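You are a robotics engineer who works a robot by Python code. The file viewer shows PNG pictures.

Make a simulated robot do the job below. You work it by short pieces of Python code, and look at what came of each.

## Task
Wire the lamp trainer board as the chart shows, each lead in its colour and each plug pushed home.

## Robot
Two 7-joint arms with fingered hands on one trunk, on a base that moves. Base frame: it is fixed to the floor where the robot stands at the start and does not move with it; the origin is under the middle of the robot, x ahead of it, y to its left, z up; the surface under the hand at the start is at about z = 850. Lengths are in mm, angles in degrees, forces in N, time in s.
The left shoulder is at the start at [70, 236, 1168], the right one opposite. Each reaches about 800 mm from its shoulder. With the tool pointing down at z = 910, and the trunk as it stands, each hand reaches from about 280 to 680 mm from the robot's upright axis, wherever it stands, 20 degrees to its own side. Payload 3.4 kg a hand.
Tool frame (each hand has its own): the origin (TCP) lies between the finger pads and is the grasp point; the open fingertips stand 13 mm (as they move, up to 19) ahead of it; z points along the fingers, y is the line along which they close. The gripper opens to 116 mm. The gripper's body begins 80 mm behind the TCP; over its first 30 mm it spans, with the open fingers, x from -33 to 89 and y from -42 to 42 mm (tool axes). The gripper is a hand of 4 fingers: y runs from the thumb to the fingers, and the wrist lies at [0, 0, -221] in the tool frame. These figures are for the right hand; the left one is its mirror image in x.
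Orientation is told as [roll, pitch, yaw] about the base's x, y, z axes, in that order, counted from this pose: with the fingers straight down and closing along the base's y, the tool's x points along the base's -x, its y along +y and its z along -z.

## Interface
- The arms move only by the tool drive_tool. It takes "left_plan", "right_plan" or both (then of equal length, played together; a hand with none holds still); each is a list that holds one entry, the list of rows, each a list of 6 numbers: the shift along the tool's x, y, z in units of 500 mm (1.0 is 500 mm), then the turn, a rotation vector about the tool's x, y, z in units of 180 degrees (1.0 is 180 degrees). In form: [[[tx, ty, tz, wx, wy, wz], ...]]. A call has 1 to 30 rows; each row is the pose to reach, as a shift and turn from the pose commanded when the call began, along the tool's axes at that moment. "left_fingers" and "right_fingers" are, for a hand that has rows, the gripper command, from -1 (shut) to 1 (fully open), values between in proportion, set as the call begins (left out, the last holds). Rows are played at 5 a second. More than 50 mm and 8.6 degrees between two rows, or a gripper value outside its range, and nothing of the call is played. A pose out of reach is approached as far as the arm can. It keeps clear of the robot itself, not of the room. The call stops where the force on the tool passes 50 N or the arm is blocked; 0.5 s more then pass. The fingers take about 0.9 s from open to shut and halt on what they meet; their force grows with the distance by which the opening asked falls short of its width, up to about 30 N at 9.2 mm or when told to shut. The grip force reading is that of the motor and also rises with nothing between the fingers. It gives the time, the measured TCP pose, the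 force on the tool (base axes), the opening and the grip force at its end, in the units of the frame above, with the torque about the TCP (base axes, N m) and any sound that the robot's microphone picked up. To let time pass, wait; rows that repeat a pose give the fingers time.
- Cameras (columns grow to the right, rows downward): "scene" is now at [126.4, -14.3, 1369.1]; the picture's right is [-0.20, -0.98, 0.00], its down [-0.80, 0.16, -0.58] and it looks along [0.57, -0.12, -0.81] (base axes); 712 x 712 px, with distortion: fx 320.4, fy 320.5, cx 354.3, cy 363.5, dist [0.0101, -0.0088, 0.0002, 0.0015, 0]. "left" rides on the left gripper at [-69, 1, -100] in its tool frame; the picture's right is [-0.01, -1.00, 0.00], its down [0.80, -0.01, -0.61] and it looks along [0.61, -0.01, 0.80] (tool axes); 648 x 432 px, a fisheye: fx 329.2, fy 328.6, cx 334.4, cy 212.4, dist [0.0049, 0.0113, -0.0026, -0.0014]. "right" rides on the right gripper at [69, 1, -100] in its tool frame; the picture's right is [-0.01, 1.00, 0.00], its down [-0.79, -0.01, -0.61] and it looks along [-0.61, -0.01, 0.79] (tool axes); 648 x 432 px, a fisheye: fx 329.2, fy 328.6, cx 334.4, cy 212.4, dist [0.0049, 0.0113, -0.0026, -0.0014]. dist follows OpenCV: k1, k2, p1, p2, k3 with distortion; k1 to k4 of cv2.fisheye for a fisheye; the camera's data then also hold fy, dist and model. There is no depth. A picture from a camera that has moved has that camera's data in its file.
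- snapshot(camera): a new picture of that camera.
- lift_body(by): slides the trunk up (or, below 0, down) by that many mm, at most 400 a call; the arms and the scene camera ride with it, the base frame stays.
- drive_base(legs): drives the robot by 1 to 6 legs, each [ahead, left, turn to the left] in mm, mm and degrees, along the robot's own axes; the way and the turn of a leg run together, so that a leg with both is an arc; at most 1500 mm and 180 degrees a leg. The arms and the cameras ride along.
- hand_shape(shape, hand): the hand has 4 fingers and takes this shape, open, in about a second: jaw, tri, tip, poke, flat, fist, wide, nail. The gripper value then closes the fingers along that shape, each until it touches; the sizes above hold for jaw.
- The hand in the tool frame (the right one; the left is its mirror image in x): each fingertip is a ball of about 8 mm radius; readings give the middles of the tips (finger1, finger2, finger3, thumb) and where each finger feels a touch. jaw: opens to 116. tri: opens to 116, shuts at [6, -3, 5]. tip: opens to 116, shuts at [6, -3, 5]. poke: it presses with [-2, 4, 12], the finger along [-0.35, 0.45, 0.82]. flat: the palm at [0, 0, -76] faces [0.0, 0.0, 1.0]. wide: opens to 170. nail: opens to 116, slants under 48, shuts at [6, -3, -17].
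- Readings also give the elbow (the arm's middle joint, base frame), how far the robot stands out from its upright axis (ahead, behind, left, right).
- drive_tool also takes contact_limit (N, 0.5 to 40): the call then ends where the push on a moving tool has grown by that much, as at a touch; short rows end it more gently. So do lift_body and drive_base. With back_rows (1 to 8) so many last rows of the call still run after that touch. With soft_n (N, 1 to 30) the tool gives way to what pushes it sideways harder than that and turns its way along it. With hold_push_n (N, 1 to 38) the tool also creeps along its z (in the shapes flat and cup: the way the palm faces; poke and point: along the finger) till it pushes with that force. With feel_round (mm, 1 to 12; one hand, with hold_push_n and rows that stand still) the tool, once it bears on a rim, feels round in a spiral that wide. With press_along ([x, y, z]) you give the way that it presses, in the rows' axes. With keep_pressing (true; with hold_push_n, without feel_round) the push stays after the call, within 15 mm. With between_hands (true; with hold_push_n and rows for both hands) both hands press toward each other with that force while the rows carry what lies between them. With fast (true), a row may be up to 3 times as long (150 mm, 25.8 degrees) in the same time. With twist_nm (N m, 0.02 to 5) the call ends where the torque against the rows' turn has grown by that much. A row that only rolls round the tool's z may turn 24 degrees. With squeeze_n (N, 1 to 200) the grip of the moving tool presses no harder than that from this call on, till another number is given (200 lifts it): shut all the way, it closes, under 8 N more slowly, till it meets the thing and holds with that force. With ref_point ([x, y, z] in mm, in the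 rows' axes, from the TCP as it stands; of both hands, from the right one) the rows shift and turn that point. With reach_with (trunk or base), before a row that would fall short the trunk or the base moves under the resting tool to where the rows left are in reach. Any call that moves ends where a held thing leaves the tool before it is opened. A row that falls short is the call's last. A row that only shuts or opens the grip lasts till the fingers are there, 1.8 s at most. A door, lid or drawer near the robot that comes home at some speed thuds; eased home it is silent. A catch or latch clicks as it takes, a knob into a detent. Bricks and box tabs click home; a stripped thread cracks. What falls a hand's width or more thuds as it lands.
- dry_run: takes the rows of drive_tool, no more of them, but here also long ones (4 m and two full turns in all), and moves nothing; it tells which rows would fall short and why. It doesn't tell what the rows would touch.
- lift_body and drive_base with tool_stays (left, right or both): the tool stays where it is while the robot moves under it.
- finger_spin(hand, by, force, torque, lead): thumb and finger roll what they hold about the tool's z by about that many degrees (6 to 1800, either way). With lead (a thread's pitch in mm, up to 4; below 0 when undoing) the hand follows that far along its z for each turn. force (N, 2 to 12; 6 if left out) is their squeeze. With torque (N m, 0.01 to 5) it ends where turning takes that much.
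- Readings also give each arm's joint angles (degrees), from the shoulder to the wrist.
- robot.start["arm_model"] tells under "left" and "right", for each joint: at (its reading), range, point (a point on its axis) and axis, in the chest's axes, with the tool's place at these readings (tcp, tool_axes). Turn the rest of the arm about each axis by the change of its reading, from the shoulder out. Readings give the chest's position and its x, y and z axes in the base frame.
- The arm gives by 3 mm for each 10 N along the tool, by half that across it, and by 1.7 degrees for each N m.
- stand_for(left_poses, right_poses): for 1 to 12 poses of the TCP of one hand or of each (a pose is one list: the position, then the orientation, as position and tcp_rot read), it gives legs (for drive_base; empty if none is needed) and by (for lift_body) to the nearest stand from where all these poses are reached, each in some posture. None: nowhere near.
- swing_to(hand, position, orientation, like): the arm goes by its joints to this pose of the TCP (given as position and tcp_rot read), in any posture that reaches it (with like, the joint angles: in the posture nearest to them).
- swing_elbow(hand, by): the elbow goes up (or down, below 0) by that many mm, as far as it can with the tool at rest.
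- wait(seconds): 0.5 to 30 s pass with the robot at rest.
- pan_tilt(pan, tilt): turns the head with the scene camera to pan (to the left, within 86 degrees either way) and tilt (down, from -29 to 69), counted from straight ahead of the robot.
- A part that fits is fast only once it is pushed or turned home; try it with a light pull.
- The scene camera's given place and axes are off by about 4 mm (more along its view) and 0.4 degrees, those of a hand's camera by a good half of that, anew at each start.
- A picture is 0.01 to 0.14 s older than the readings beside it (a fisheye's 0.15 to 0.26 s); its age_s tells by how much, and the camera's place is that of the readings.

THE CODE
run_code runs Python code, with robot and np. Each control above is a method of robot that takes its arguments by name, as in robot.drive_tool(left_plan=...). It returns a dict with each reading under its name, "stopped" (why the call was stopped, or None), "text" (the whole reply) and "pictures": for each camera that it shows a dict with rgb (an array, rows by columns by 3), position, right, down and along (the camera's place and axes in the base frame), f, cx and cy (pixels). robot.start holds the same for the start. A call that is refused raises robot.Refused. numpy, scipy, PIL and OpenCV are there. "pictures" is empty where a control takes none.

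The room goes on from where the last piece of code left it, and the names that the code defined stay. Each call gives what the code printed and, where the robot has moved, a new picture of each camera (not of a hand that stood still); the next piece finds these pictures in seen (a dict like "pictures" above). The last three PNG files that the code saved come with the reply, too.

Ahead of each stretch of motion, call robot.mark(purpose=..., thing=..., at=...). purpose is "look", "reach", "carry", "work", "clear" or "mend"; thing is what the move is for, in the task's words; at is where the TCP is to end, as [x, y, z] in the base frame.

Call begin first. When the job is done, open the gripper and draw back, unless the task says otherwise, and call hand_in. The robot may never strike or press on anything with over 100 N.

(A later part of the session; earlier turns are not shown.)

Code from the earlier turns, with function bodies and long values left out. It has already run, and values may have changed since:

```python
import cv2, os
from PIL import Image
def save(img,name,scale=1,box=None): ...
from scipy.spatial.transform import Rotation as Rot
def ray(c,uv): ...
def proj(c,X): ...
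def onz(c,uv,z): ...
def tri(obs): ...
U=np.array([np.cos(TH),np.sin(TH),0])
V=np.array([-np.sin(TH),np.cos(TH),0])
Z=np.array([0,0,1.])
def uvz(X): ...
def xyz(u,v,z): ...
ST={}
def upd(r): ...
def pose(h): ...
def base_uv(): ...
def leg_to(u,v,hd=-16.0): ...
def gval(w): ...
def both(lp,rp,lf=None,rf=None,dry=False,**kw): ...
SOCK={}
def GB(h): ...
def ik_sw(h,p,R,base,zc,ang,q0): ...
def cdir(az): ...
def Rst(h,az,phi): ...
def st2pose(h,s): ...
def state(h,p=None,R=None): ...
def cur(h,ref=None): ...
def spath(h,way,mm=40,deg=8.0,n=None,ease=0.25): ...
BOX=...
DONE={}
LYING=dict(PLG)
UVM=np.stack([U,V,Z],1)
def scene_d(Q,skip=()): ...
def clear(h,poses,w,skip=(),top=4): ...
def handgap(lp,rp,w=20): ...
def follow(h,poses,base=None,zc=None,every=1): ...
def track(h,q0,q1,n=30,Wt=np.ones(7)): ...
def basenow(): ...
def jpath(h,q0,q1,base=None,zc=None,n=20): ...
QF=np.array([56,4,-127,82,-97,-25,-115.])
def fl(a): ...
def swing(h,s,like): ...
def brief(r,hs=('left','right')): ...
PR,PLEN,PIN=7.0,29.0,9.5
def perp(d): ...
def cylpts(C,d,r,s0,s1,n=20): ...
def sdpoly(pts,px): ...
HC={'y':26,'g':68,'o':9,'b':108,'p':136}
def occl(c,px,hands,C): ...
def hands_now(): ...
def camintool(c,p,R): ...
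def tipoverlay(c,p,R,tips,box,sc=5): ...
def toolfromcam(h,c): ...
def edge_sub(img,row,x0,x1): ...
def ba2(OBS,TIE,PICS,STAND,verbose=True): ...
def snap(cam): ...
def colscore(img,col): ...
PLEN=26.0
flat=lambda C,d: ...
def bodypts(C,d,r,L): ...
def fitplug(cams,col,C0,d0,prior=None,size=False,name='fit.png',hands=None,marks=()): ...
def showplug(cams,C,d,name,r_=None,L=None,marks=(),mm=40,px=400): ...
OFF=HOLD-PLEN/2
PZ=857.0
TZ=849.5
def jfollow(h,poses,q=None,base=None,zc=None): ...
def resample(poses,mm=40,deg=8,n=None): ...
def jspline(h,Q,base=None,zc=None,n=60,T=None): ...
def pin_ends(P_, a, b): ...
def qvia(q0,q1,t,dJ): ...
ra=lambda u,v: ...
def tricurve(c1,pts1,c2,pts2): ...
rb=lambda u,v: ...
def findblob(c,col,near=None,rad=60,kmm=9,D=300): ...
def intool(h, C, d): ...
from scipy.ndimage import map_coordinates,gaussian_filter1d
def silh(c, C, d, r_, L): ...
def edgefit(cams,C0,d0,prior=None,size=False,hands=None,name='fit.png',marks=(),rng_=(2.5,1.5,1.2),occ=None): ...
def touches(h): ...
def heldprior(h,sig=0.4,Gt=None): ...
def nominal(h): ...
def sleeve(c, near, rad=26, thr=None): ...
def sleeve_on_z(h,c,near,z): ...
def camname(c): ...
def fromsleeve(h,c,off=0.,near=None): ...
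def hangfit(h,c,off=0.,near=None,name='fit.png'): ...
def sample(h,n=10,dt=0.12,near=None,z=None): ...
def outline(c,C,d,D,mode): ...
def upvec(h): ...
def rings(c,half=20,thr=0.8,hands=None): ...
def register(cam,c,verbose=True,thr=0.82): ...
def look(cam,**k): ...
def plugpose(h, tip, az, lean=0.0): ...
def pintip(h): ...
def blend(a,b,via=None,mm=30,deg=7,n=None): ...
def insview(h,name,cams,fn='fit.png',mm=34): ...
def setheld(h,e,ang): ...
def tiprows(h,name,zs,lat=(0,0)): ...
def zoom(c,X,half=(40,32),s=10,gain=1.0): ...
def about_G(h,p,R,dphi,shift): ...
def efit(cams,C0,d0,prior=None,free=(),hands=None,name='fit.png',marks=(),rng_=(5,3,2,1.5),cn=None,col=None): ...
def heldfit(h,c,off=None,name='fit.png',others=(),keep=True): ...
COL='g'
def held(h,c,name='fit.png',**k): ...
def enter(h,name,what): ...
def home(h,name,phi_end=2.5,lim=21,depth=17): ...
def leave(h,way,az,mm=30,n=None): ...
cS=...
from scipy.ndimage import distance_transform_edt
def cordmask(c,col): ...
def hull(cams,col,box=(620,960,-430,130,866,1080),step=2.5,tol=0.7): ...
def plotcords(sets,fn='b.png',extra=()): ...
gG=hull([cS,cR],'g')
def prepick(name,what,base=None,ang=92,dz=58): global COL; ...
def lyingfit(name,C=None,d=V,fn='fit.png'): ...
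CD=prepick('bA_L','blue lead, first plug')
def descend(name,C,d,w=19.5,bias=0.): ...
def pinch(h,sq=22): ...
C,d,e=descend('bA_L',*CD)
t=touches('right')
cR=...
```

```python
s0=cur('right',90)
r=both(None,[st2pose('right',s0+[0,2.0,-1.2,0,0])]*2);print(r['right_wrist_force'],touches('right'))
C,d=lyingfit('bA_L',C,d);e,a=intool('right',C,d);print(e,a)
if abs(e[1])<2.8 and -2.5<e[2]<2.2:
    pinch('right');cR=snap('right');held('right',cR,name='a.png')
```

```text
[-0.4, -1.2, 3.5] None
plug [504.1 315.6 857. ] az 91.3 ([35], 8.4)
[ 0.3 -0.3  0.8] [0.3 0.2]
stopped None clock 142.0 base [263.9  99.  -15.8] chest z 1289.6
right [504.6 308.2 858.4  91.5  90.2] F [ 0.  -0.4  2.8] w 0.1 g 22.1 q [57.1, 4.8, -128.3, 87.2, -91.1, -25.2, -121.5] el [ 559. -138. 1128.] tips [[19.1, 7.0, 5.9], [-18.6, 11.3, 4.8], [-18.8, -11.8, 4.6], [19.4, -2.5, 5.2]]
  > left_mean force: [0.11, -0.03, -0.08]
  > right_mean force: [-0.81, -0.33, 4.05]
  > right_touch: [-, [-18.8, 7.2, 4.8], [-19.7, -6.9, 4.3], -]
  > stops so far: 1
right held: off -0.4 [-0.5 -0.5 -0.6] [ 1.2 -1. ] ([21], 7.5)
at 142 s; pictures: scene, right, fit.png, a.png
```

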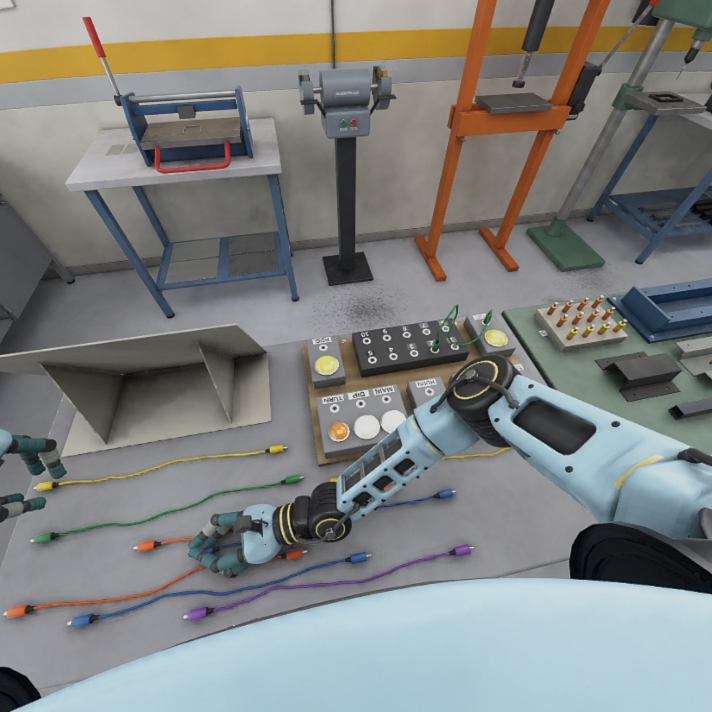

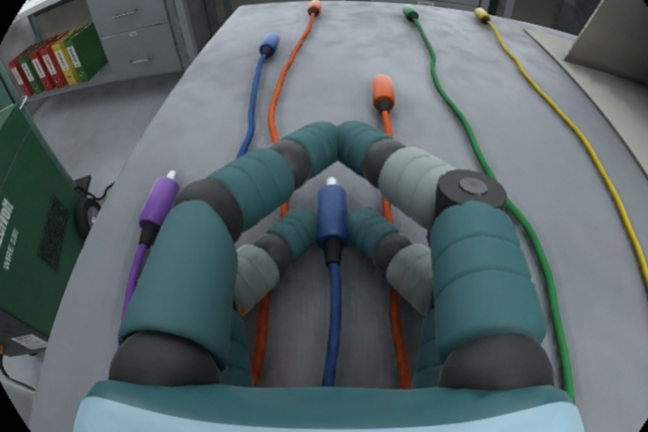

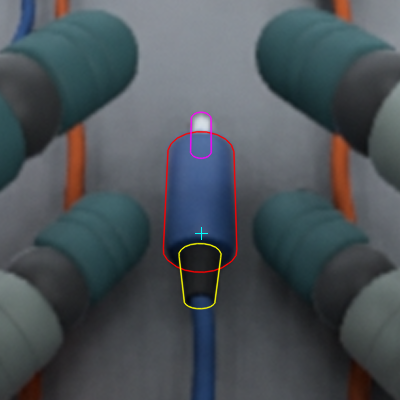

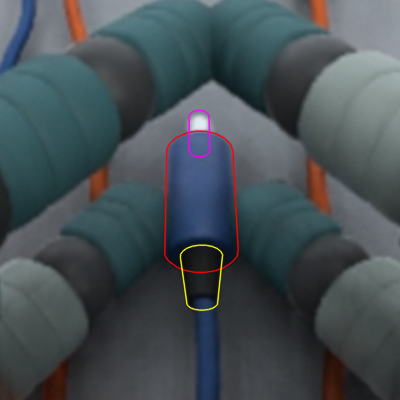

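```python
def lift(name,what,azr=-60,azl=80,rel=(290,-70),z=1270,go=True):
    LYING.pop(name,None);LYING.pop(name[:-1]+'R',None)
    s0=cur('right',90);b=base_uv();g1=np.array([b[0]+rel[0],b[1]+rel[1],z,azr,0.])
    up=[st2pose('right',s0+[0,-dv,dz,0,0]) for dz,dv in((8,0),(22,1),(45,3))];a=s0+[0,-3,45,0,0];D=g1-a
    way=[a,a+D*[0.1,0.12,0.28,0.03,0.2],a+D*[0.45,0.52,0.66,0.38,0.62],g1]
    rp=up+spath('right',way,n=27)
    hang=g1[:3]+uvz(cdir(azr+180))*30;g2=np.r_[hang[:2]+uvz(cdir(azl))[:2]*85,z-350,azl,0]
    sl=cur('left',azl);lp=[pose('left')]*16+spath('left',[sl,[(sl[0]+g2[0])/2,(sl[1]+g2[1])/2,985,(sl[3]+azl)/2,3],g2],n=14)
    print(clear('right',rp[3:],12,top=2),clear('left',lp,25,top=2),handgap(lp,rp),follow('right',rp))
    t=both(lp,rp,dry=True).split('\n');print([x for x in t if 'fingertips' not in x])
    if go and t[0].startswith('every row') and handgap(lp,rp)[0]>25:
        robot.mark(purpose='carry',thing=what,at=fl(rp[-1][0]))
        r=both(lp,rp);brief(r);return True
lift('bA_L','blue lead')
```

```text
[(79.0, 'table', 'Btip', 0), (92.0, 'p_L', 'Btip', 0)] [(39.0, 'gA_R', 'Atip', 29), (52.7, 'table', 'Atip', 29)] (153, 'wrist', 'Btip', 29) end q [  91.   38.  -52.  121.  121. -109. -117.] elbow [ 565. -287. 1311.] maxerr 28.5 min margin 0 low elbow 1129
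['left hand would fall short: row 28, 29, 30 (row 28: the arm would meet the other arm; short by 17.0 mm and 0.0 degrees; the last pose is in reach with the trunk moved by -50.0 mm; with reach_with the robot looks for a place from which the rows are in reach)']
at 142 s; pictures: scene
```

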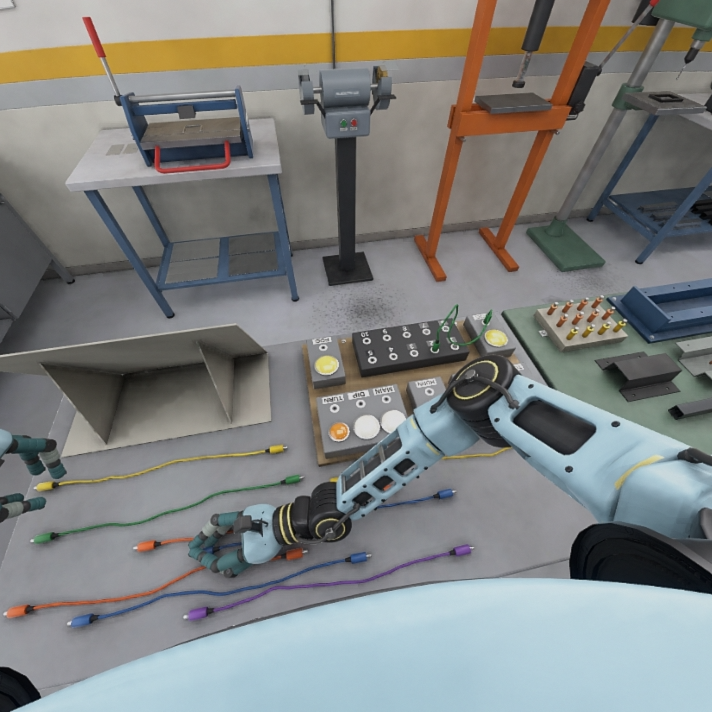

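```python
def liftpath(rel=(290,-70),z=1270,azr=-60,t=(.5,.5,.5,.5,.5,.45,.3),dJ=(0,0,0,0,0,0,0),sw=75,n=27):
    s0=cur('right',90);b=base_uv();g1=np.array([b[0]+rel[0],b[1]+rel[1],z,azr,0.])
    up=[st2pose('right',s0+[0,-dv,dz,0,0]) for dz,dv in((8,0),(22,1),(45,3))]
    q0=jfollow('right',up)[-1][0];q1=ik_sw('right',*st2pose('right',g1),basenow(),ST['chest position'][2],sw,np.array([97,47,-60,121,-56,104,54.]))[0]
    Pj=pin_ends(jspline('right',[q0,qvia(q0,q1,t,dJ),q1],T=[0,1,2]),up[-1],st2pose('right',g1))
    return up+resample(Pj,n=n),g1,q0,q1
rp,g1,q0,q1=liftpath();print(q0.round(),q1.round())
F=jfollow('right',rp);far=np.array([511,-118,857])
for i in range(2,30,2):
    s=state('right',*rp[i]);print(i+1,s.round(),np.round(rp[i][1][2,1],2),int(np.linalg.norm(s[:3]-far)),F[i][0].round(),round(F[i][1],1))
print(max(np.linalg.norm(a[0]-b[0]) for a,b in zip(rp,rp[1:])),max(np.degrees(np.linalg.norm(Rot.from_matrix(a[1].T@b[1]).as_rotvec())) for a,b in zip(rp,rp[1:])))
print(both(None,rp,dry=True).split('\n')[0])
```

```text
[  62.    9. -125.   98.  -79.  -22. -133.] [ 94.  40. -55. 121. -58. 107.  62.]
3 [503. 305. 902.  92.  90.] 0.0 425 [  62.    9. -125.   98.  -79.  -22. -133.] 0.0
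5 [543. 307. 953.  91.  86.] -0.19 436 [  68.   13. -116.  101.  -77.   -7. -119.] 0.0
7 [ 562.  297. 1003.   89.   82.] -0.4 443 [  73.   17. -107.  104.  -68.    8. -111.] 0.0
9 [ 571.  280. 1050.   83.   76.] -0.58 446 [  81.   20. -104.  106.  -59.   17.  -99.] 0.0
11 [ 574.  256. 1094.   72.   68.] -0.7 447 [  90.   23. -103.  109.  -51.   26.  -87.] 0.0
13 [ 571.  229. 1132.   55.   55.] -0.77 446 [  99.   26. -103.  111.  -44.   33.  -74.] 0.0
15 [ 567.  202. 1162.   35.   35.] -0.77 445 [ 107.   28. -104.  112.  -39.   40.  -61.] 0.0
17 [ 563.  177. 1186.   15.   11.] -0.71 444 [ 115.   31. -106.  114.  -34.   46.  -48.] 0.0
19 [ 559.  153. 1206.    0.   -3.] -0.61 443 [ 123.   33. -109.  115.  -31.   51.  -35.] 0.0
21 [ 556.  129. 1222.  -12.   -9.] -0.49 443 [ 130.   34. -112.  116.  -28.   56.  -23.] 0.0
23 [ 554.  106. 1236.  -23.  -10.] -0.35 442 [ 138.   36. -115.  117.  -26.   61.  -11.] 0.0
25 [ 553.   82. 1248.  -34.   -9.] -0.21 441 [ 145.   37. -118.  118.  -25.   66.    1.] 0.0
27 [ 553.   59. 1258.  -45.   -6.] -0.1 440 [ 152.   38. -122.  119.  -25.   70.   13.] 0.0
29 [ 554.   35. 1268.  -57.   -1.] -0.02 440 [ 160.   39. -126.  120.  -25.   74.   24.] 0.0
34.1327553387098 6.834240544299259
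every row is in reach
at 142 s; pictures: scene
```

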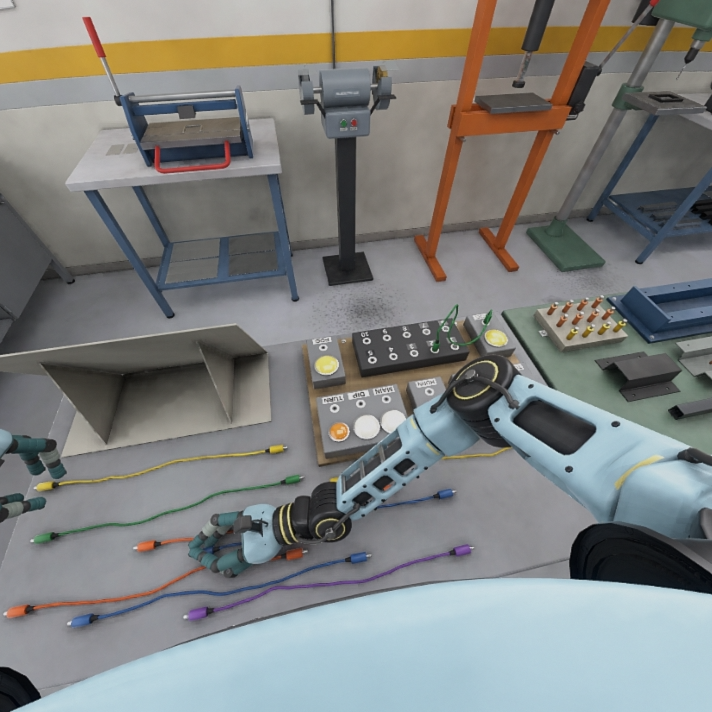

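```python
def lift(name,what,azr=-60,azl=80,rel=(290,-70),z=1270,go=True,**k):
    LYING.pop(name,None);LYING.pop(name[:-1]+'R',None)
    rp,g1,q0,q1=liftpath(rel,z,azr,**k)
    hang=g1[:3]+uvz(cdir(azr+180))*30;g2=np.r_[hang[:2]+uvz(cdir(azl))[:2]*85,z-345,azl,0]
    sl=cur('left',azl);lp=[pose('left')]*17+spath('left',[sl,[(sl[0]+g2[0])/2,(sl[1]+g2[1])/2,985,(sl[3]+azl)/2,3],g2],n=13)
    hg=handgap(lp,rp);cr=clear('right',rp[3:],12,top=2);cl=clear('left',lp,25,top=2);print(cr,cl,hg,follow('left',lp))
    t=both(None,rp,dry=True).split('\n')[0];print(t)
    if go and t.startswith('every row') and hg[0]>25 and cr[0][0]>25 and cl[0][0]>20:
        robot.mark(purpose='carry',thing=what,at=fl(rp[-1][0]))
        r=both(lp,rp);brief(r);return True
lift('bA_L','blue lead')
```

```text
[(67.6, 'table', 'Btip', 0), (72.8, 'hlR', 'wrist', 0)] [(43.8, 'gA_R', 'Atip', 29), (57.7, 'table', 'Atip', 29)] (143, 'Btip', 'Atip', 5) end q [  53.   46.  -87.  129. -119.   74.   72.] elbow [ 504.  511. 1166.] maxerr 0.0 min margin 9 low elbow 1166
every row is in reach
stopped None clock 149.3 base [263.8  99.  -15.8] chest z 1288.3
left [555.8 138.1 924.7  80.1   0.1] F [-0.  -0.3 -0.5] w 25.3 g 0.1 q [53.9, 46.2, -87.0, 129.4, -119.8, 73.6, 72.4] el [ 507.  514. 1167.] tips [[-19.4, 21.0, 4.1], [18.9, 19.9, 4.9], [18.7, -21.1, 5.3], [-19.2, -21.3, 4.9]]
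right [ 555.4   28.5 1268.9  -60.     0. ] F [ 0.2 -0.1  0. ] w 0.1 g 22.1 q [153.1, 43.1, -117.0, 121.2, -30.8, 78.6, 34.3] el [ 447. -309. 1476.] tips [[19.1, 7.0, 5.9], [-18.6, 11.3, 4.8], [-18.8, -11.0, 4.2], [19.4, -2.5, 5.2]]
  > right_touch: [-, [-19.5, 6.6, 5.8], [-19.1, -5.6, 4.8], -]
  > stops so far: 1
at 149 s; pictures: scene, right, left
```

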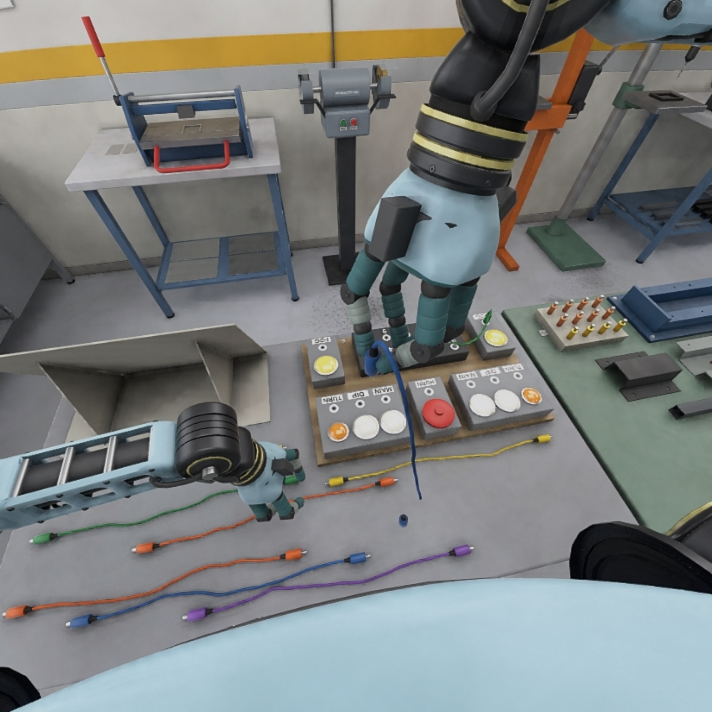

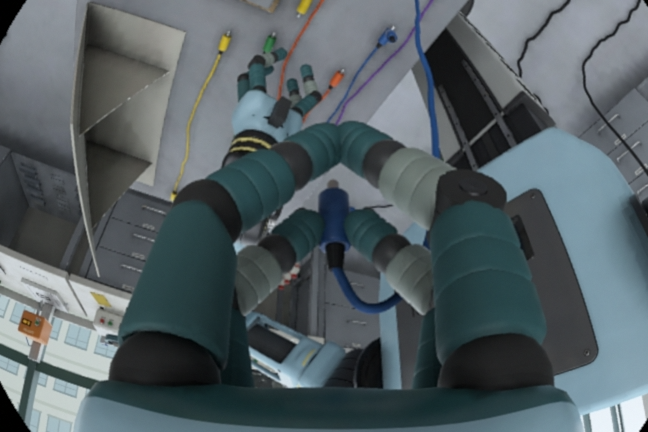

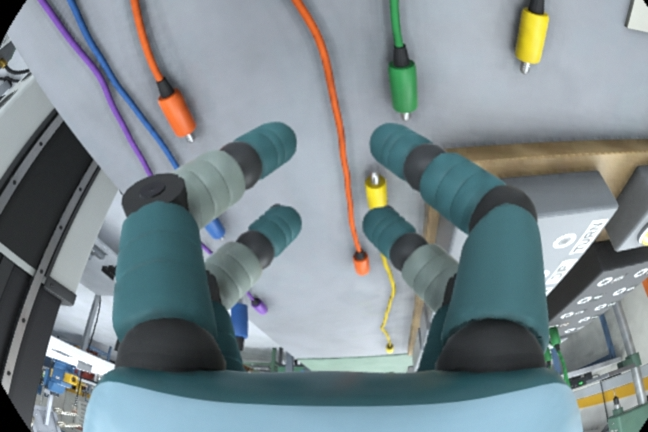

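```python
def hanging(guess,wait=1.5,tries=4):
    # settle, then find the hanging plug with the scene and left cameras
    last=None
    for k in range(tries):
        r=upd(robot.wait(seconds=wait if k==0 else 0.5));cS=snap('scene');q=findblob(cS,COL,proj(cS,guess)[0],70,kmm=9,D=600)
        print(r['clock'],q)
        if q is not None and last is not None and np.linalg.norm(q-last)<0.4: break
        last=q
    return cS,q
cS,q=hanging(xyz(505,30,900));cL=snap('left');cR=snap('right');print(uvz(onz(cS,q,905)))
held('right',cR,name='a.png')
```

```text
154.7 [380.5 475. ]
155.4 [378.9 510.9]
156.3 [363.  524.8]
157.1 [380.3 478.8]
[548.8  -1.6 905. ]
code66:7: RuntimeWarning: invalid value encountered in sqrt
  n=v*k+sg*w*np.sqrt(1-k*k);X.append(C+d*s+n*r);N.append(n)
right held: off -1.7 [-1.8  0.4 -1.8] [ 3.5 -1.4] ([26], 8.2)
at 158 s; pictures: scene, a.png
```

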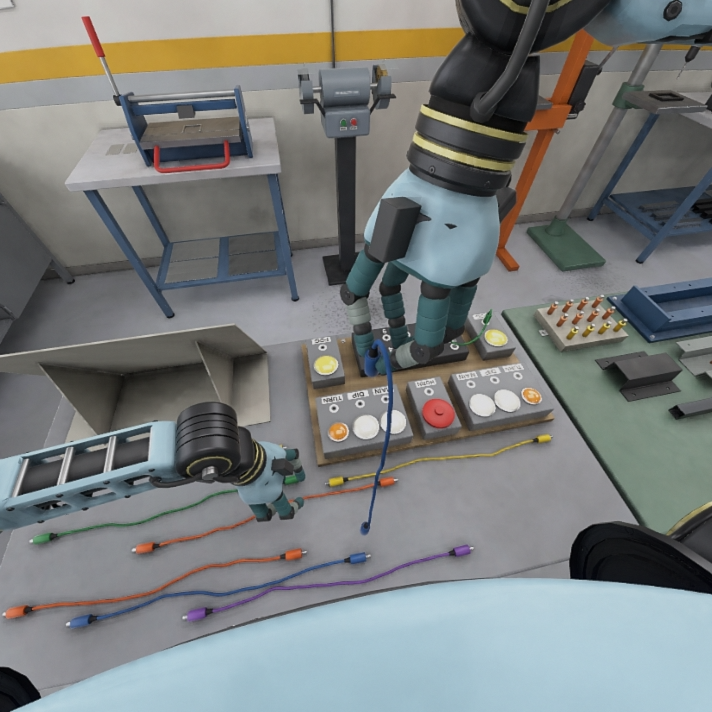

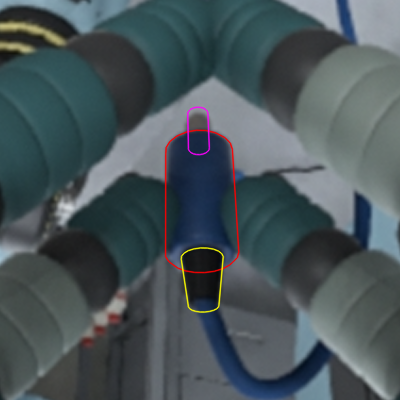

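```python
print(touches('right'),ST['right_fingertips'])
def blobs(c,col,kmm=9,D=300):
    m=cordmask(c,col).astype(np.uint8);k=max(3,int(kmm*c['f']/D)|1)
    m=cv2.morphologyEx(m,cv2.MORPH_OPEN,cv2.getStructuringElement(cv2.MORPH_ELLIPSE,(k,k)));n,lab,st,ce=cv2.connectedComponentsWithStats(m);return [(ce[i].round(1).tolist(),int(st[i,4])) for i in range(1,n)]
cL=snap('left');cS=snap('scene');print(blobs(cL,'b'),blobs(cS,'b',D=600))
save(cL['rgb'],'a.png',2)
```

```text
[None, array([-20.7,   6.6,   5.1]), array([-19.5,  -6.1,   5.2]), None] [[19.1, 7.0, 5.9], [-18.6, 11.3, 4.8], [-18.8, -11.0, 4.2], [19.4, -2.5, 5.2]]
[([94.0, 47.0], 982), ([215.4, 229.2], 308), ([259.5, 307.5], 715), ([59.8, 367.5], 204), ([54.0, 384.6], 296)] [([241.4, 134.5], 519), ([141.5, 113.5], 868), ([212.8, 104.7], 380), ([654.3, 204.3], 3942), ([191.1, 152.4], 818), ([146.9, 156.2], 124), ([199.3, 250.2], 4281), ([669.0, 309.3], 4419), ([377.1, 358.4], 671), ([391.0, 379.5], 22), ([392.0, 391.0], 67), ([392.0, 402.5], 22), ([387.4, 442.0], 47), ([372.8, 503.5], 77), ([586.5, 546.2], 119), ([357.3, 558.0], 180), ([340.5, 561.0], 22), ([621.6, 576.3], 1103), ([329.0, 563.5], 32), ([291.0, 575.9], 251), ([701.4, 584.4], 222), ([256.5, 587.0], 22), ([221.7, 591.9], 244), ([182.6, 593.4], 54), ([133.2, 607.0], 359), ([80.4, 621.0], 233), ([15.7, 695.5], 589)]
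at 162 s; pictures: a.png
```

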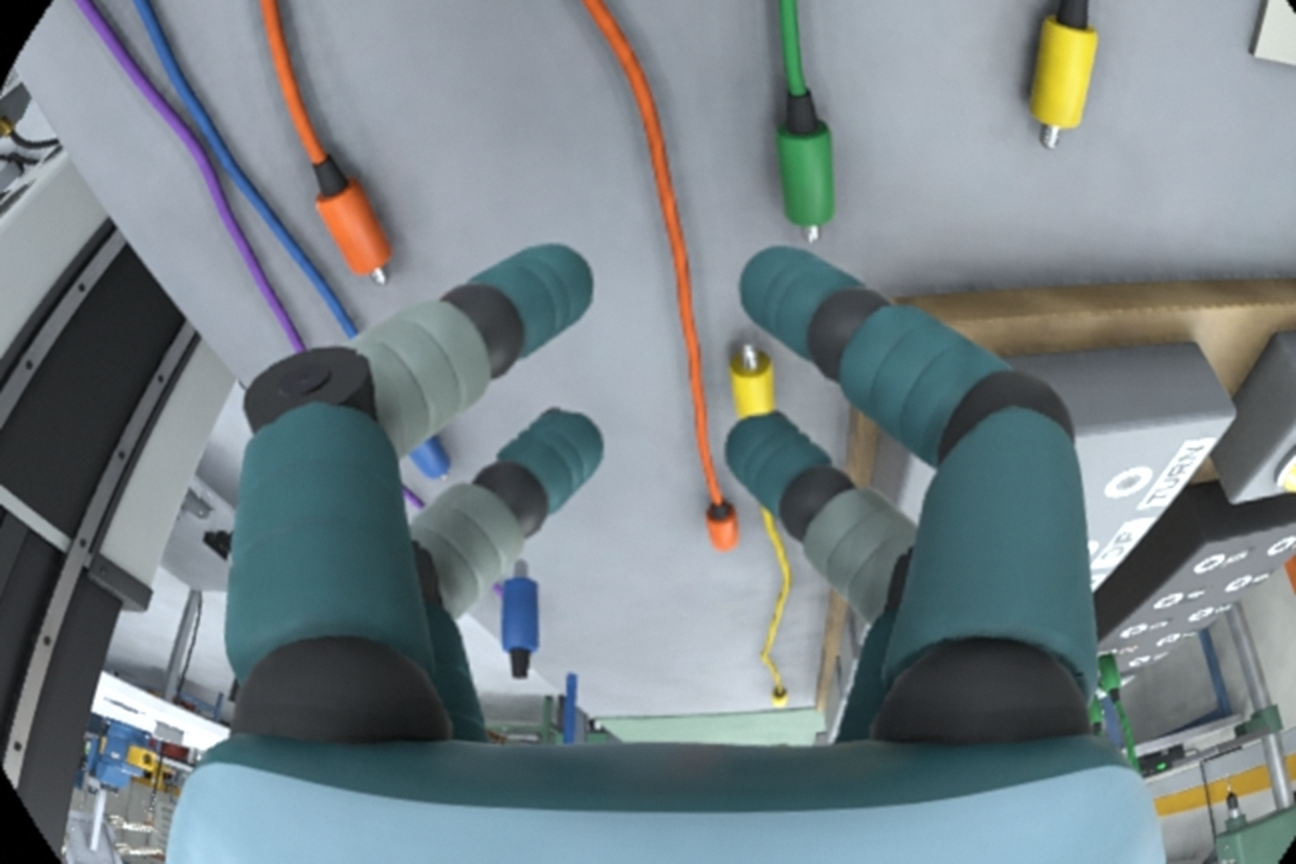

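```python
def bysize(c,q,Ds=(200,230,260,290),name='fit.png'):
    best=None
    for D in Ds:
        C,d=efit([c],c['position']+ray(c,q)*D,-Z,prior=lambda C,d:d[:2]*12,name=None);sc=efit.info[1]-2*sum(efit.info[0])
        if best is None or sc<best[0]: best=(sc,C,d,efit.info)
    if name: showplug([c],best[1],best[2],name)
    print(uvz(best[1]),uvz(best[2])*100,best[3]);return best[1],best[2]
C,d=bysize(cL,(259.5,307.5));print(cur('right',-60))
```

```text
[484.3  36.5 919.4] [ -1.2  25.8 -96.6] ([36], 18.1)
[ 555.    28.3 1269.1  -60.1    0.1]
at 162 s; pictures: fit.png
```

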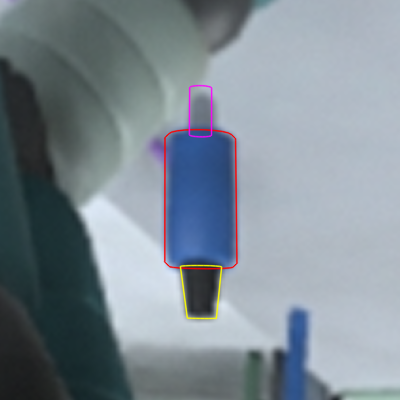

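```python
s0=cur('right',-60)
rp=[st2pose('right',s0-[0,0,z,0,0]) for z in (14,28,38,43,45,46)]
robot.mark(purpose='carry',thing='blue lead',at=fl(rp[-1][0]))
r=both(None,rp);r=upd(robot.wait(seconds=1.0));cS=snap('scene');cL=snap('left');print([b for b in blobs(cS,'b',D=600) if 340<b[0][0]<420 and 450<b[0][1]<550],[b for b in blobs(cL,'b') if b[0][0]>225])
r=upd(robot.wait(seconds=0.5));cS=snap('scene');cL=snap('left');print([b for b in blobs(cS,'b',D=600) if 340<b[0][0]<420 and 450<b[0][1]<550],[b for b in blobs(cL,'b') if b[0][0]>225]);brief(r,['right'])
save(cL['rgb'],'a.png',3,(180,180,480,380))
```

```text
[([385.0, 457.5], 22), ([375.5, 505.3], 69)] [([308.7, 263.4], 516)]
[([385.0, 457.5], 22), ([375.4, 505.3], 69)] [([308.7, 263.4], 515)]
stopped None clock 164.8 base [263.8  99.  -15.8] chest z 1288.3
right [ 553.6   27.8 1223.6  -60.     0. ] F [ 0.5 -0.6 -0.6] w 0.1 g 21.5 q [149.8, 44.0, -119.7, 127.0, -36.0, 71.9, 35.5] el [ 458. -313. 1465.] tips [[19.1, 7.0, 5.9], [-18.6, 11.3, 4.8], [-18.8, -11.0, 4.2], [19.4, -2.5, 5.2]]
  > left_mean force: [0.2, 0.01, 0.22]
  > right_mean force: [0.35, 0.21, -0.04]
  > right_touch: [-, [-19.8, 7.1, 5.0], [-19.5, -5.5, 5.6], -]
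  > stops so far: 1
at 165 s; pictures: scene, right, a.png
```

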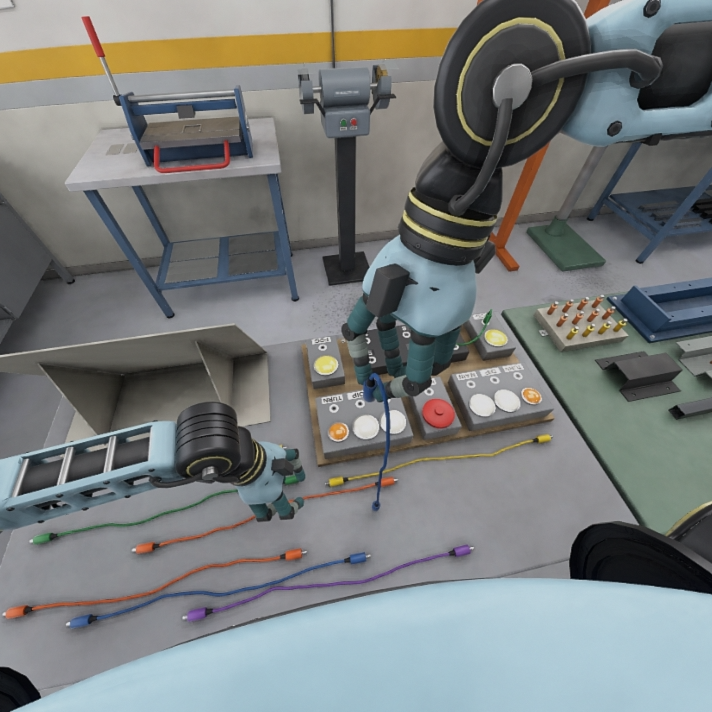

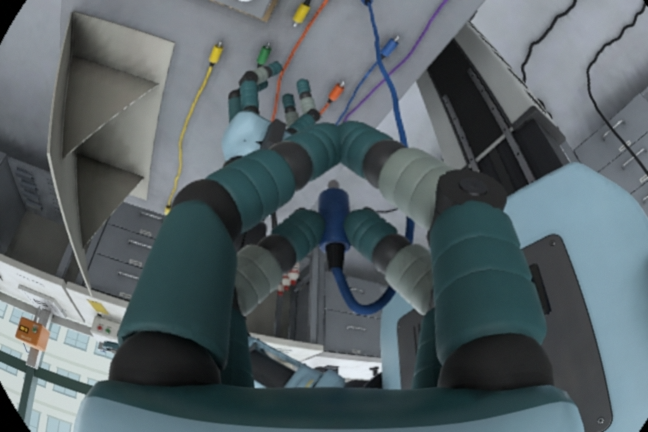

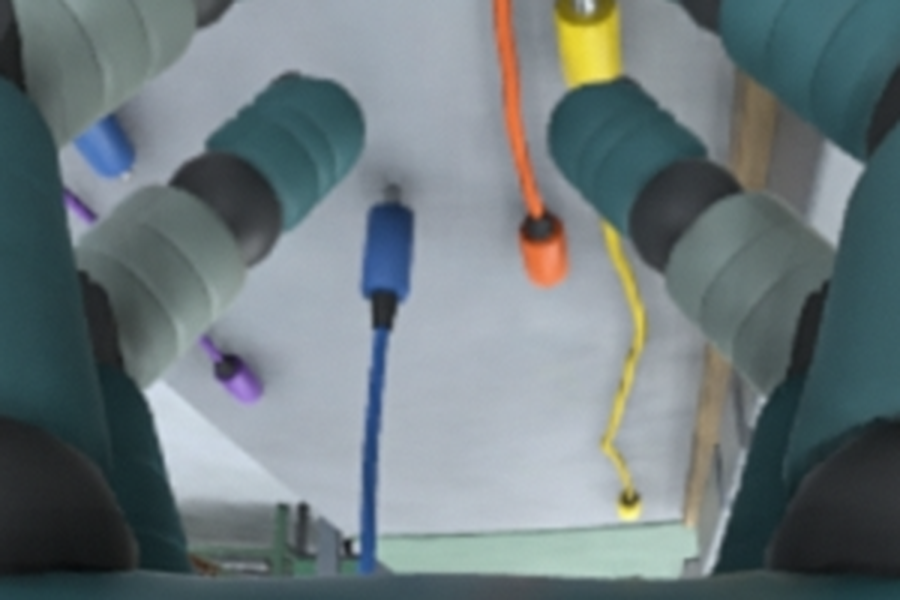

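```python
def standprior(sig=0.7): return lambda C,d:np.r_[d[:2]*6,((C+d*(PLEN/2+PIN))[2]-TZ-0.3)/sig]
def standfit(cams,C0,d0=-Z,sig=0.7,name='fit.png'):
    C,d=efit(cams,C0,d0,prior=standprior(sig),name=name,marks=[xyz(*state('left')[:3])]);print('plug',uvz(C),'lean',np.round(np.degrees(np.arcsin(uvz(d)[:2])),1),'tip z %.1f'%(C+d*22.5)[2],efit.info);return C,d
X,e=tri([(cS,(375.4,505.3)),(cL,(308.7,263.4))]);print(uvz(X),e)
C,d=standfit([cL,cS],X,sig=30);C,d=standfit([cL],C,d,name=None);C,d=standfit([cL,cS],C,d)
```

```text
[514.2  14.  872.1] [0.030349168132620036, 0.06004265833400189]
plug [514.1  13.3 872.6] lean [3.2 5.8] tip z 850.2 ([43, 27], 25.1)
plug [513.6  11.  870.9] lean [4.4 9.8] tip z 848.8 ([43], 12.0)
plug [514.1  13.2 872.4] lean [3.6 6.6] tip z 850.1 ([43, 27], 24.9)
at 165 s; pictures: fit.png
```

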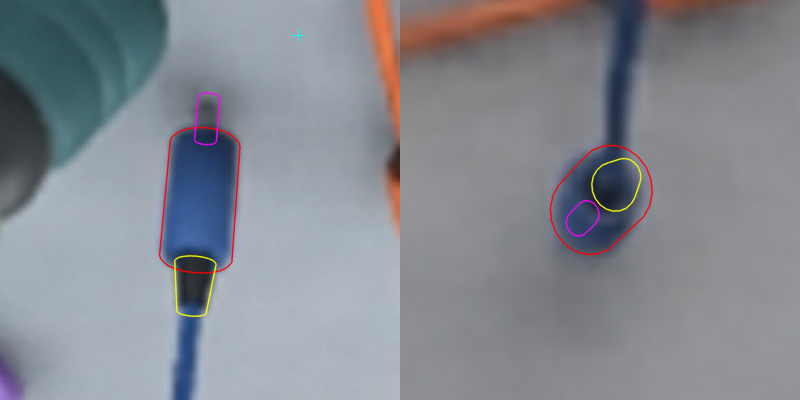

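```python
def grasppose(h,C,d,az,frac=0.9):
    R=Rst(h,az,0);ax=np.cross(-Z,d);s=np.linalg.norm(ax)
    if s>1e-6: R=Rot.from_rotvec(ax/s*np.arcsin(s)*frac).as_matrix()@R
    return C-d*(OFF+0.3)-R@GB(h),R
def reach2(C,d,what,az=80):
    tg=grasppose('left',C,d,az);bk=cdir(az)
    lp=blend(pose('left'),tg,[(tg[0]+bk*45+Z*12,tg[1]),(tg[0]+bk*14+Z*1,tg[1])],mm=22);print(len(lp),clear('left',lp,25,top=3))
    robot.mark(purpose='reach',thing=what,at=fl(tg[0]))
    r=both(lp,None);brief(r,['left'])
    return check2(C,d)
def check2(C,d):
    c=snap('left');best=None
    for o in(-4,0,4):
        for y in(-2.5,2.5):
            C1,d1=efit([c],C+upvec('left')*o+pose('left')[1][:,1]*y,d,prior=standprior(1.0),name=None);sc=efit.info[1]-2*sum(efit.info[0])
            if best is None or sc<best[0]: best=(sc,C1,d1)
    C1,d1=standfit([c],best[1],best[2],1.0);e,a=intool('left',C1,d1)
    Cz,dz=efit([c],C1,d1,prior=standprior(0.05),name=None);Cs,ds=efit([c],C1,d1,prior=standprior(50),name=None)
    print('in hand',e,a,'| by table height',intool('left',Cz,dz)[0],'| by size',intool('left',Cs,ds)[0],'| by first view',intool('left',C,d)[0]);return C1,d1
C1,d1=reach2(C,d,'blue lead, second plug')
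```

```text
7 [(15.4, 'oA_R', 'Btip', 6), (15.8, 'table', 'Atip', 6), (21.7, 'yB_L', 'Atip', 4)]
stopped None clock 167.4 base [263.8  99.  -15.8] chest z 1287.9
left [512.7  11.8 879.5  79.9   6.3] F [ 0.7 -0.9  0.4] w 25.3 g 0.1 q [48.7, 13.5, -94.5, 112.0, -134.4, 83.7, 88.9] el [ 537.  369. 1106.] tips [[-19.4, 21.0, 4.1], [18.9, 19.9, 4.9], [18.7, -21.1, 5.3], [-19.2, -21.3, 4.9]]
  > right_touch: [-, [-20.0, 7.1, 5.8], [-18.7, -6.4, 5.5], -]
  > stops so far: 1
plug [513.   14.  872.8] lean [2.2 3.9] tip z 850.4 ([43], 10.9)
in hand [ 1.8 -2.   0.2] [-2.1  0.5] | by table height [ 1.2 -2.   0.7] | by size [ 1.9 -2.   0.1] | by first view [ 0.8 -3.1  0.5]
at 167 s; pictures: scene, left, fit.png
```

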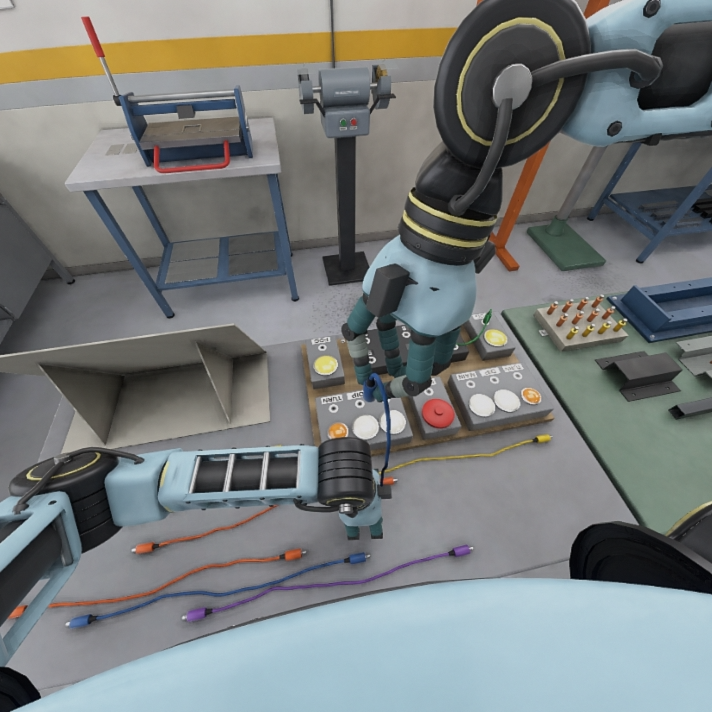

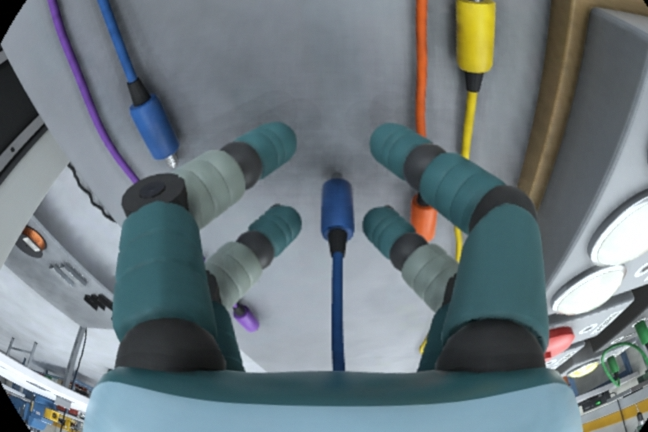

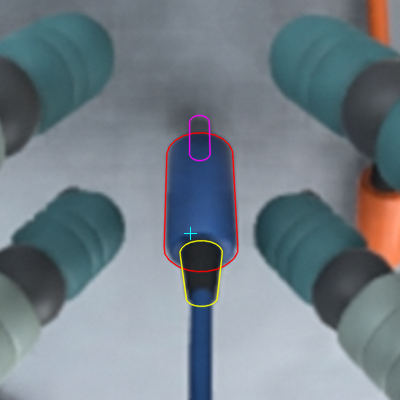

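```python
def grasp2(C1,d1,tol=(1.2,1.5,1.5)):
    e,_=intool('left',C1,d1)
    if (np.abs(e)>tol).any():
        p,R=pose('left');sh=C1-d1*(OFF+0.3)-(p+R@GB('left'));both([(p+sh*0.85,R)]*2,None);C1,d1=check2(C1,d1);e,_=intool('left',C1,d1)
    if abs(e[0])<2.3 and abs(e[1])<3 and -2.5<e[2]<2.5:
        pinch('left',6);c=snap('left');held('left',c,name='a.png')
    return C1,d1
C1,d1=grasp2(C1,d1)
```

```text
plug [515.6  12.  872.8] lean [1.1 4.1] tip z 850.3 ([43], 10.1)
in hand [-1.3 -0.7  0.7] [-2.   1.6] | by table height [-1.9 -0.7  1.2] | by size [-1.2 -0.7  0.6] | by first view [0.2 2.4 0.8]
stopped None clock 169.8 base [263.8  99.  -15.8] chest z 1287.9
left [515.7  14.4 879.7  79.9   6.3] F [ 0.2  0.2 -0.5] w 2.0 g 5.7 q [48.8, 14.0, -94.3, 112.1, -134.2, 83.6, 88.5] el [ 539.  371. 1107.] tips [[-18.6, 5.6, 4.2], [18.7, 12.2, 3.2], [19.5, -14.3, 4.6], [-18.7, -6.4, 4.1]]
  > left_mean force: [-0.14, 0.23, 0.27]
  > left_touch: [-, [20.7, 6.1, 4.4], [18.1, -8.1, 4.0], -]
  > right_mean force: [-0.18, -0.1, -0.46]
  > right_touch: [-, [-20.2, 7.3, 5.4], [-18.7, -5.9, 5.2], -]
  > stops so far: 1
left held: off -0.6 [-1.8 -0.7 -0.3] [-3.3  1.3] ([31], 16.9)
at 170 s; pictures: scene, left, fit.png, a.png
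```

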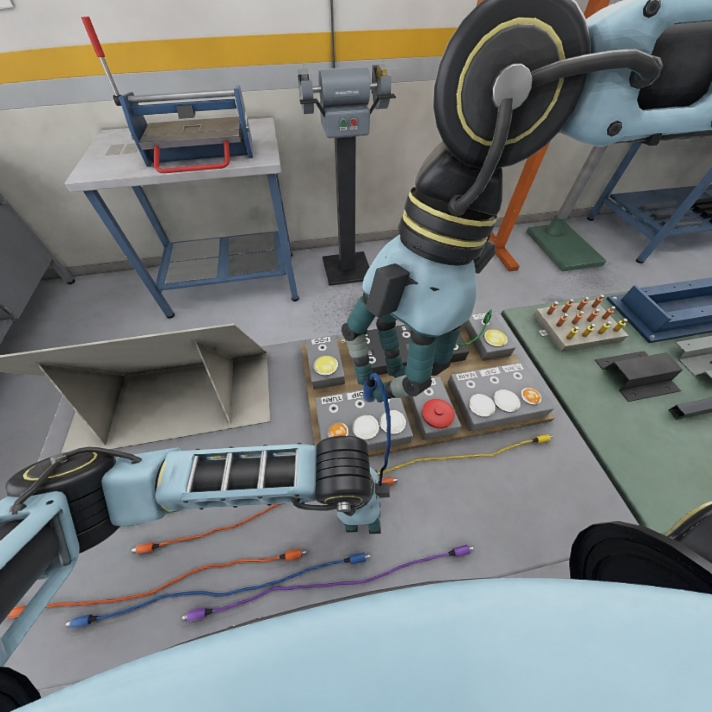

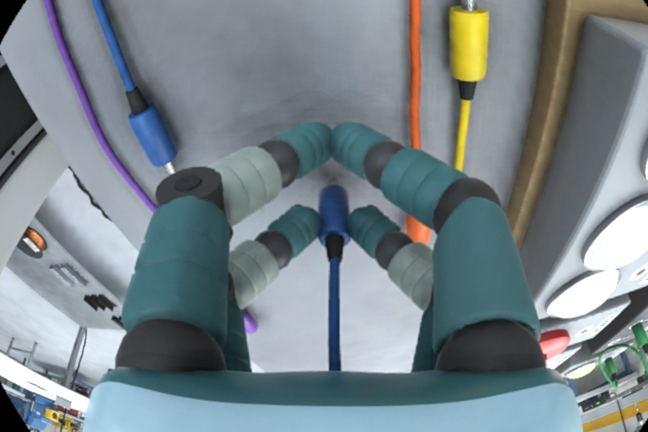

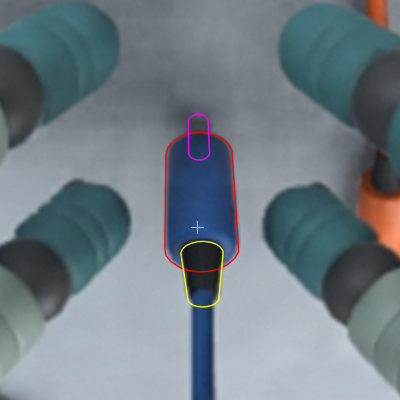

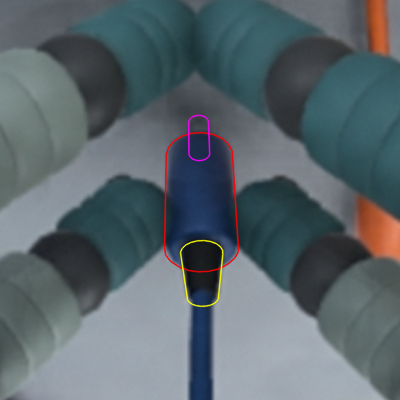

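```python
def level(hr,hl,base,what,target):
    snap('left');snap('right');sl=cur('left');sr=cur('right',-60);hr=np.array(hr,float);hl=np.array(hl,float)
    wr=[sr,sr+(hr-sr)*[0.45,0.6,0.25,0.3,0.3],hr];wl=[sl,sl+(hl-sl)*[0.08,0.15,0.4,0.1,0.3],hl]
    rp=spath('right',wr,mm=22,deg=6);lp=spath('left',wl,n=len(rp));lp=pin_ends([pose('left')]*1+lp,pose('left'),lp[-1])[1:]
    pl0=st2pose('left',sl);dR=Rot.from_matrix(pose('left')[1]@pl0[1].T).as_rotvec();n=len(lp)
    lp=[(p,Rot.from_rotvec(dR*(1-(i+1)/n)).as_matrix()@R) for i,(p,R) in enumerate(lp)]
    D=[int(np.linalg.norm(state('left',*a)[:3]-state('right',*b)[:3])) for a,b in zip(lp,rp)];hg=handgap(lp,rp);cl=clear('left',lp[1:],14,top=2);cr=clear('right',rp,14,top=2);print(len(rp),D,hg,cl,cr)
    t=both(lp,rp,dry=True).split('\n')[0];print(t)
    if not(t.startswith('every row') or 'other arm' in t) or hg[0]<25 or cl[0][0]<12 or cr[0][0]<25 or max(D[1:])>max(335,D[0]): print('NOT MOVED');return
    robot.mark(purpose='carry',thing=what,at=fl(xyz(*SOCK[target])+Z*40))
    r=both(lp,rp,lf=-1,squeeze_n=22)
    if r['stopped']: brief(r);return
    b=base_uv()
    if base is not None and np.hypot(b[0]-base[0],b[1]-base[1])>10: r=upd(robot.drive_base(legs=[leg_to(*base)]))
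    brief(r)
    cR=look('right');cL=look('left');held('right',cR,name='a.png');held('left',cL,name='b.png');return True
level([640,-70,1050,-115,0],[590,215,1020,72,3],(265,-110),'blue lead to fuse 1','1')
```

```text
11 [315, 286, 265, 248, 236, 233, 237, 248, 263, 281, 290] (52, 'wrist', 'Btip', 0) [(56.3, 'yB_L', 'Atip', 0), (62.6, 'table', 'Atip', 0)] [(117.9, 'hornk', 'Atip', 10), (119.3, 'hornb', 'Atip', 10)]
every row is in reach
stopped None clock 180.7 base [ 266.5 -118.8  -16.3] chest z 1286.6
left [ 587.6   -0.5 1017.5   71.2    3.1] F [-0.5 -0.   0. ] w 2.8 g 22.5 q [59.5, 59.2, -69.7, 134.2, -98.5, 86.2, 53.2] el [ 486.  341. 1214.] tips [[-18.7, 6.4, 3.4], [18.7, 10.0, 4.2], [18.7, -11.7, 3.8], [-19.5, -4.2, 2.9]]
right [ 637.  -284.5 1049.  -115.5   -0. ] F [ 0.2 -0.3 -0.8] w 0.1 g 22.2 q [117.5, 71.2, -124.0, 136.7, -88.9, 63.4, 87.7] el [ 436. -605. 1326.] tips [[19.0, 5.8, 6.7], [-19.0, 4.9, 2.2], [-19.3, -3.5, 2.4], [19.0, -4.9, 4.4]]
  > left_touch: [-, [20.3, 6.2, 4.7], [20.5, -8.1, 3.9], -]
  > stops so far: 1
right reg ['6', '9', 'HORN', 'LDIP', 'LTURN'] [-1.6  2.7  1. ] [0.11, 0.02, 0.1] res 0.2
left reg ['6', '7', '3', '8', '4', '5', 'RDIP', 'RMAIN'] [-0.2  1.5  0.3] [-0.01, -0.02, -0.08] res 0.3
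right held: off 0.0 [ 0.2  0.  -2.9] [-5. -0.] ([1], 0.0)
left held: off -2.1 [-2.4 -0.7 -1.3] [-2.1  1.4] ([27], 12.5)
at 181 s; pictures: scene, right, left, a.png, b.png
```

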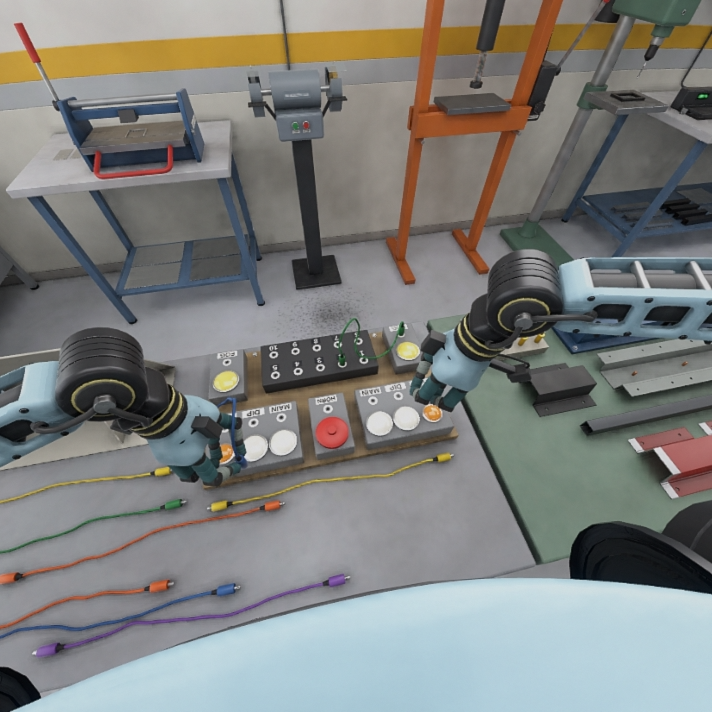

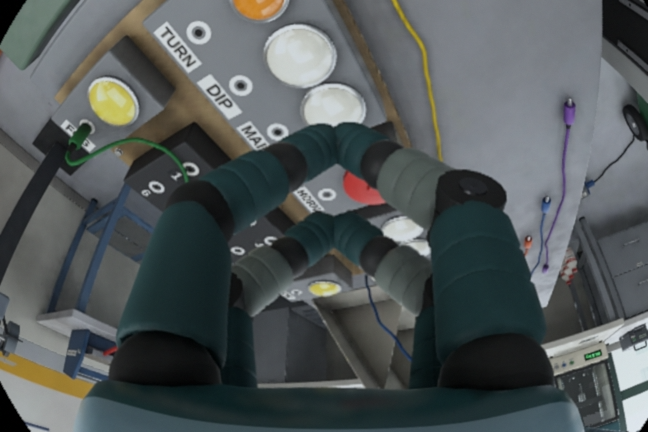

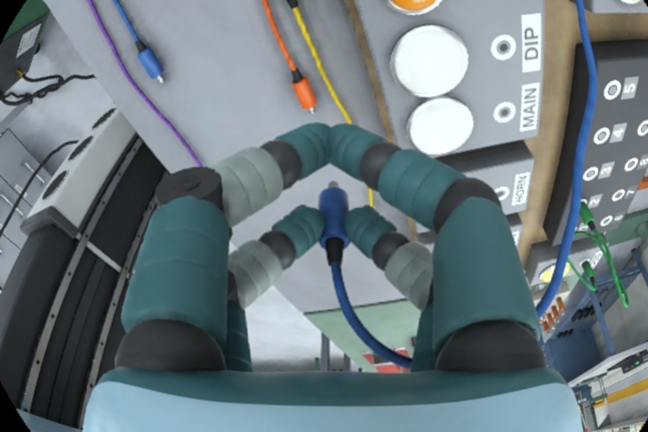

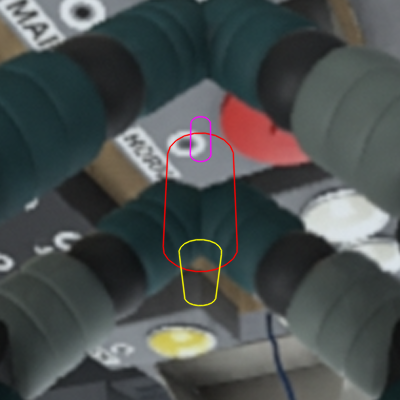

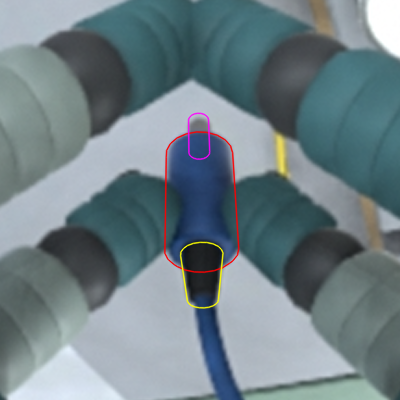

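```python
cS=snap('scene');cR=snap('right');cL=snap('left')
save(cS['rgb'],'a.png',6,(170,340,300,490));save(cR['rgb'],'b.png',5,(280,230,460,390))
gB=hull([cS,cR],'b',box=(500,950,-200,260,850,1100),step=3);print(len(gB));plotcords([gB],'c.png')
```

```text
467
at 181 s; pictures: a.png, b.png, c.png
```

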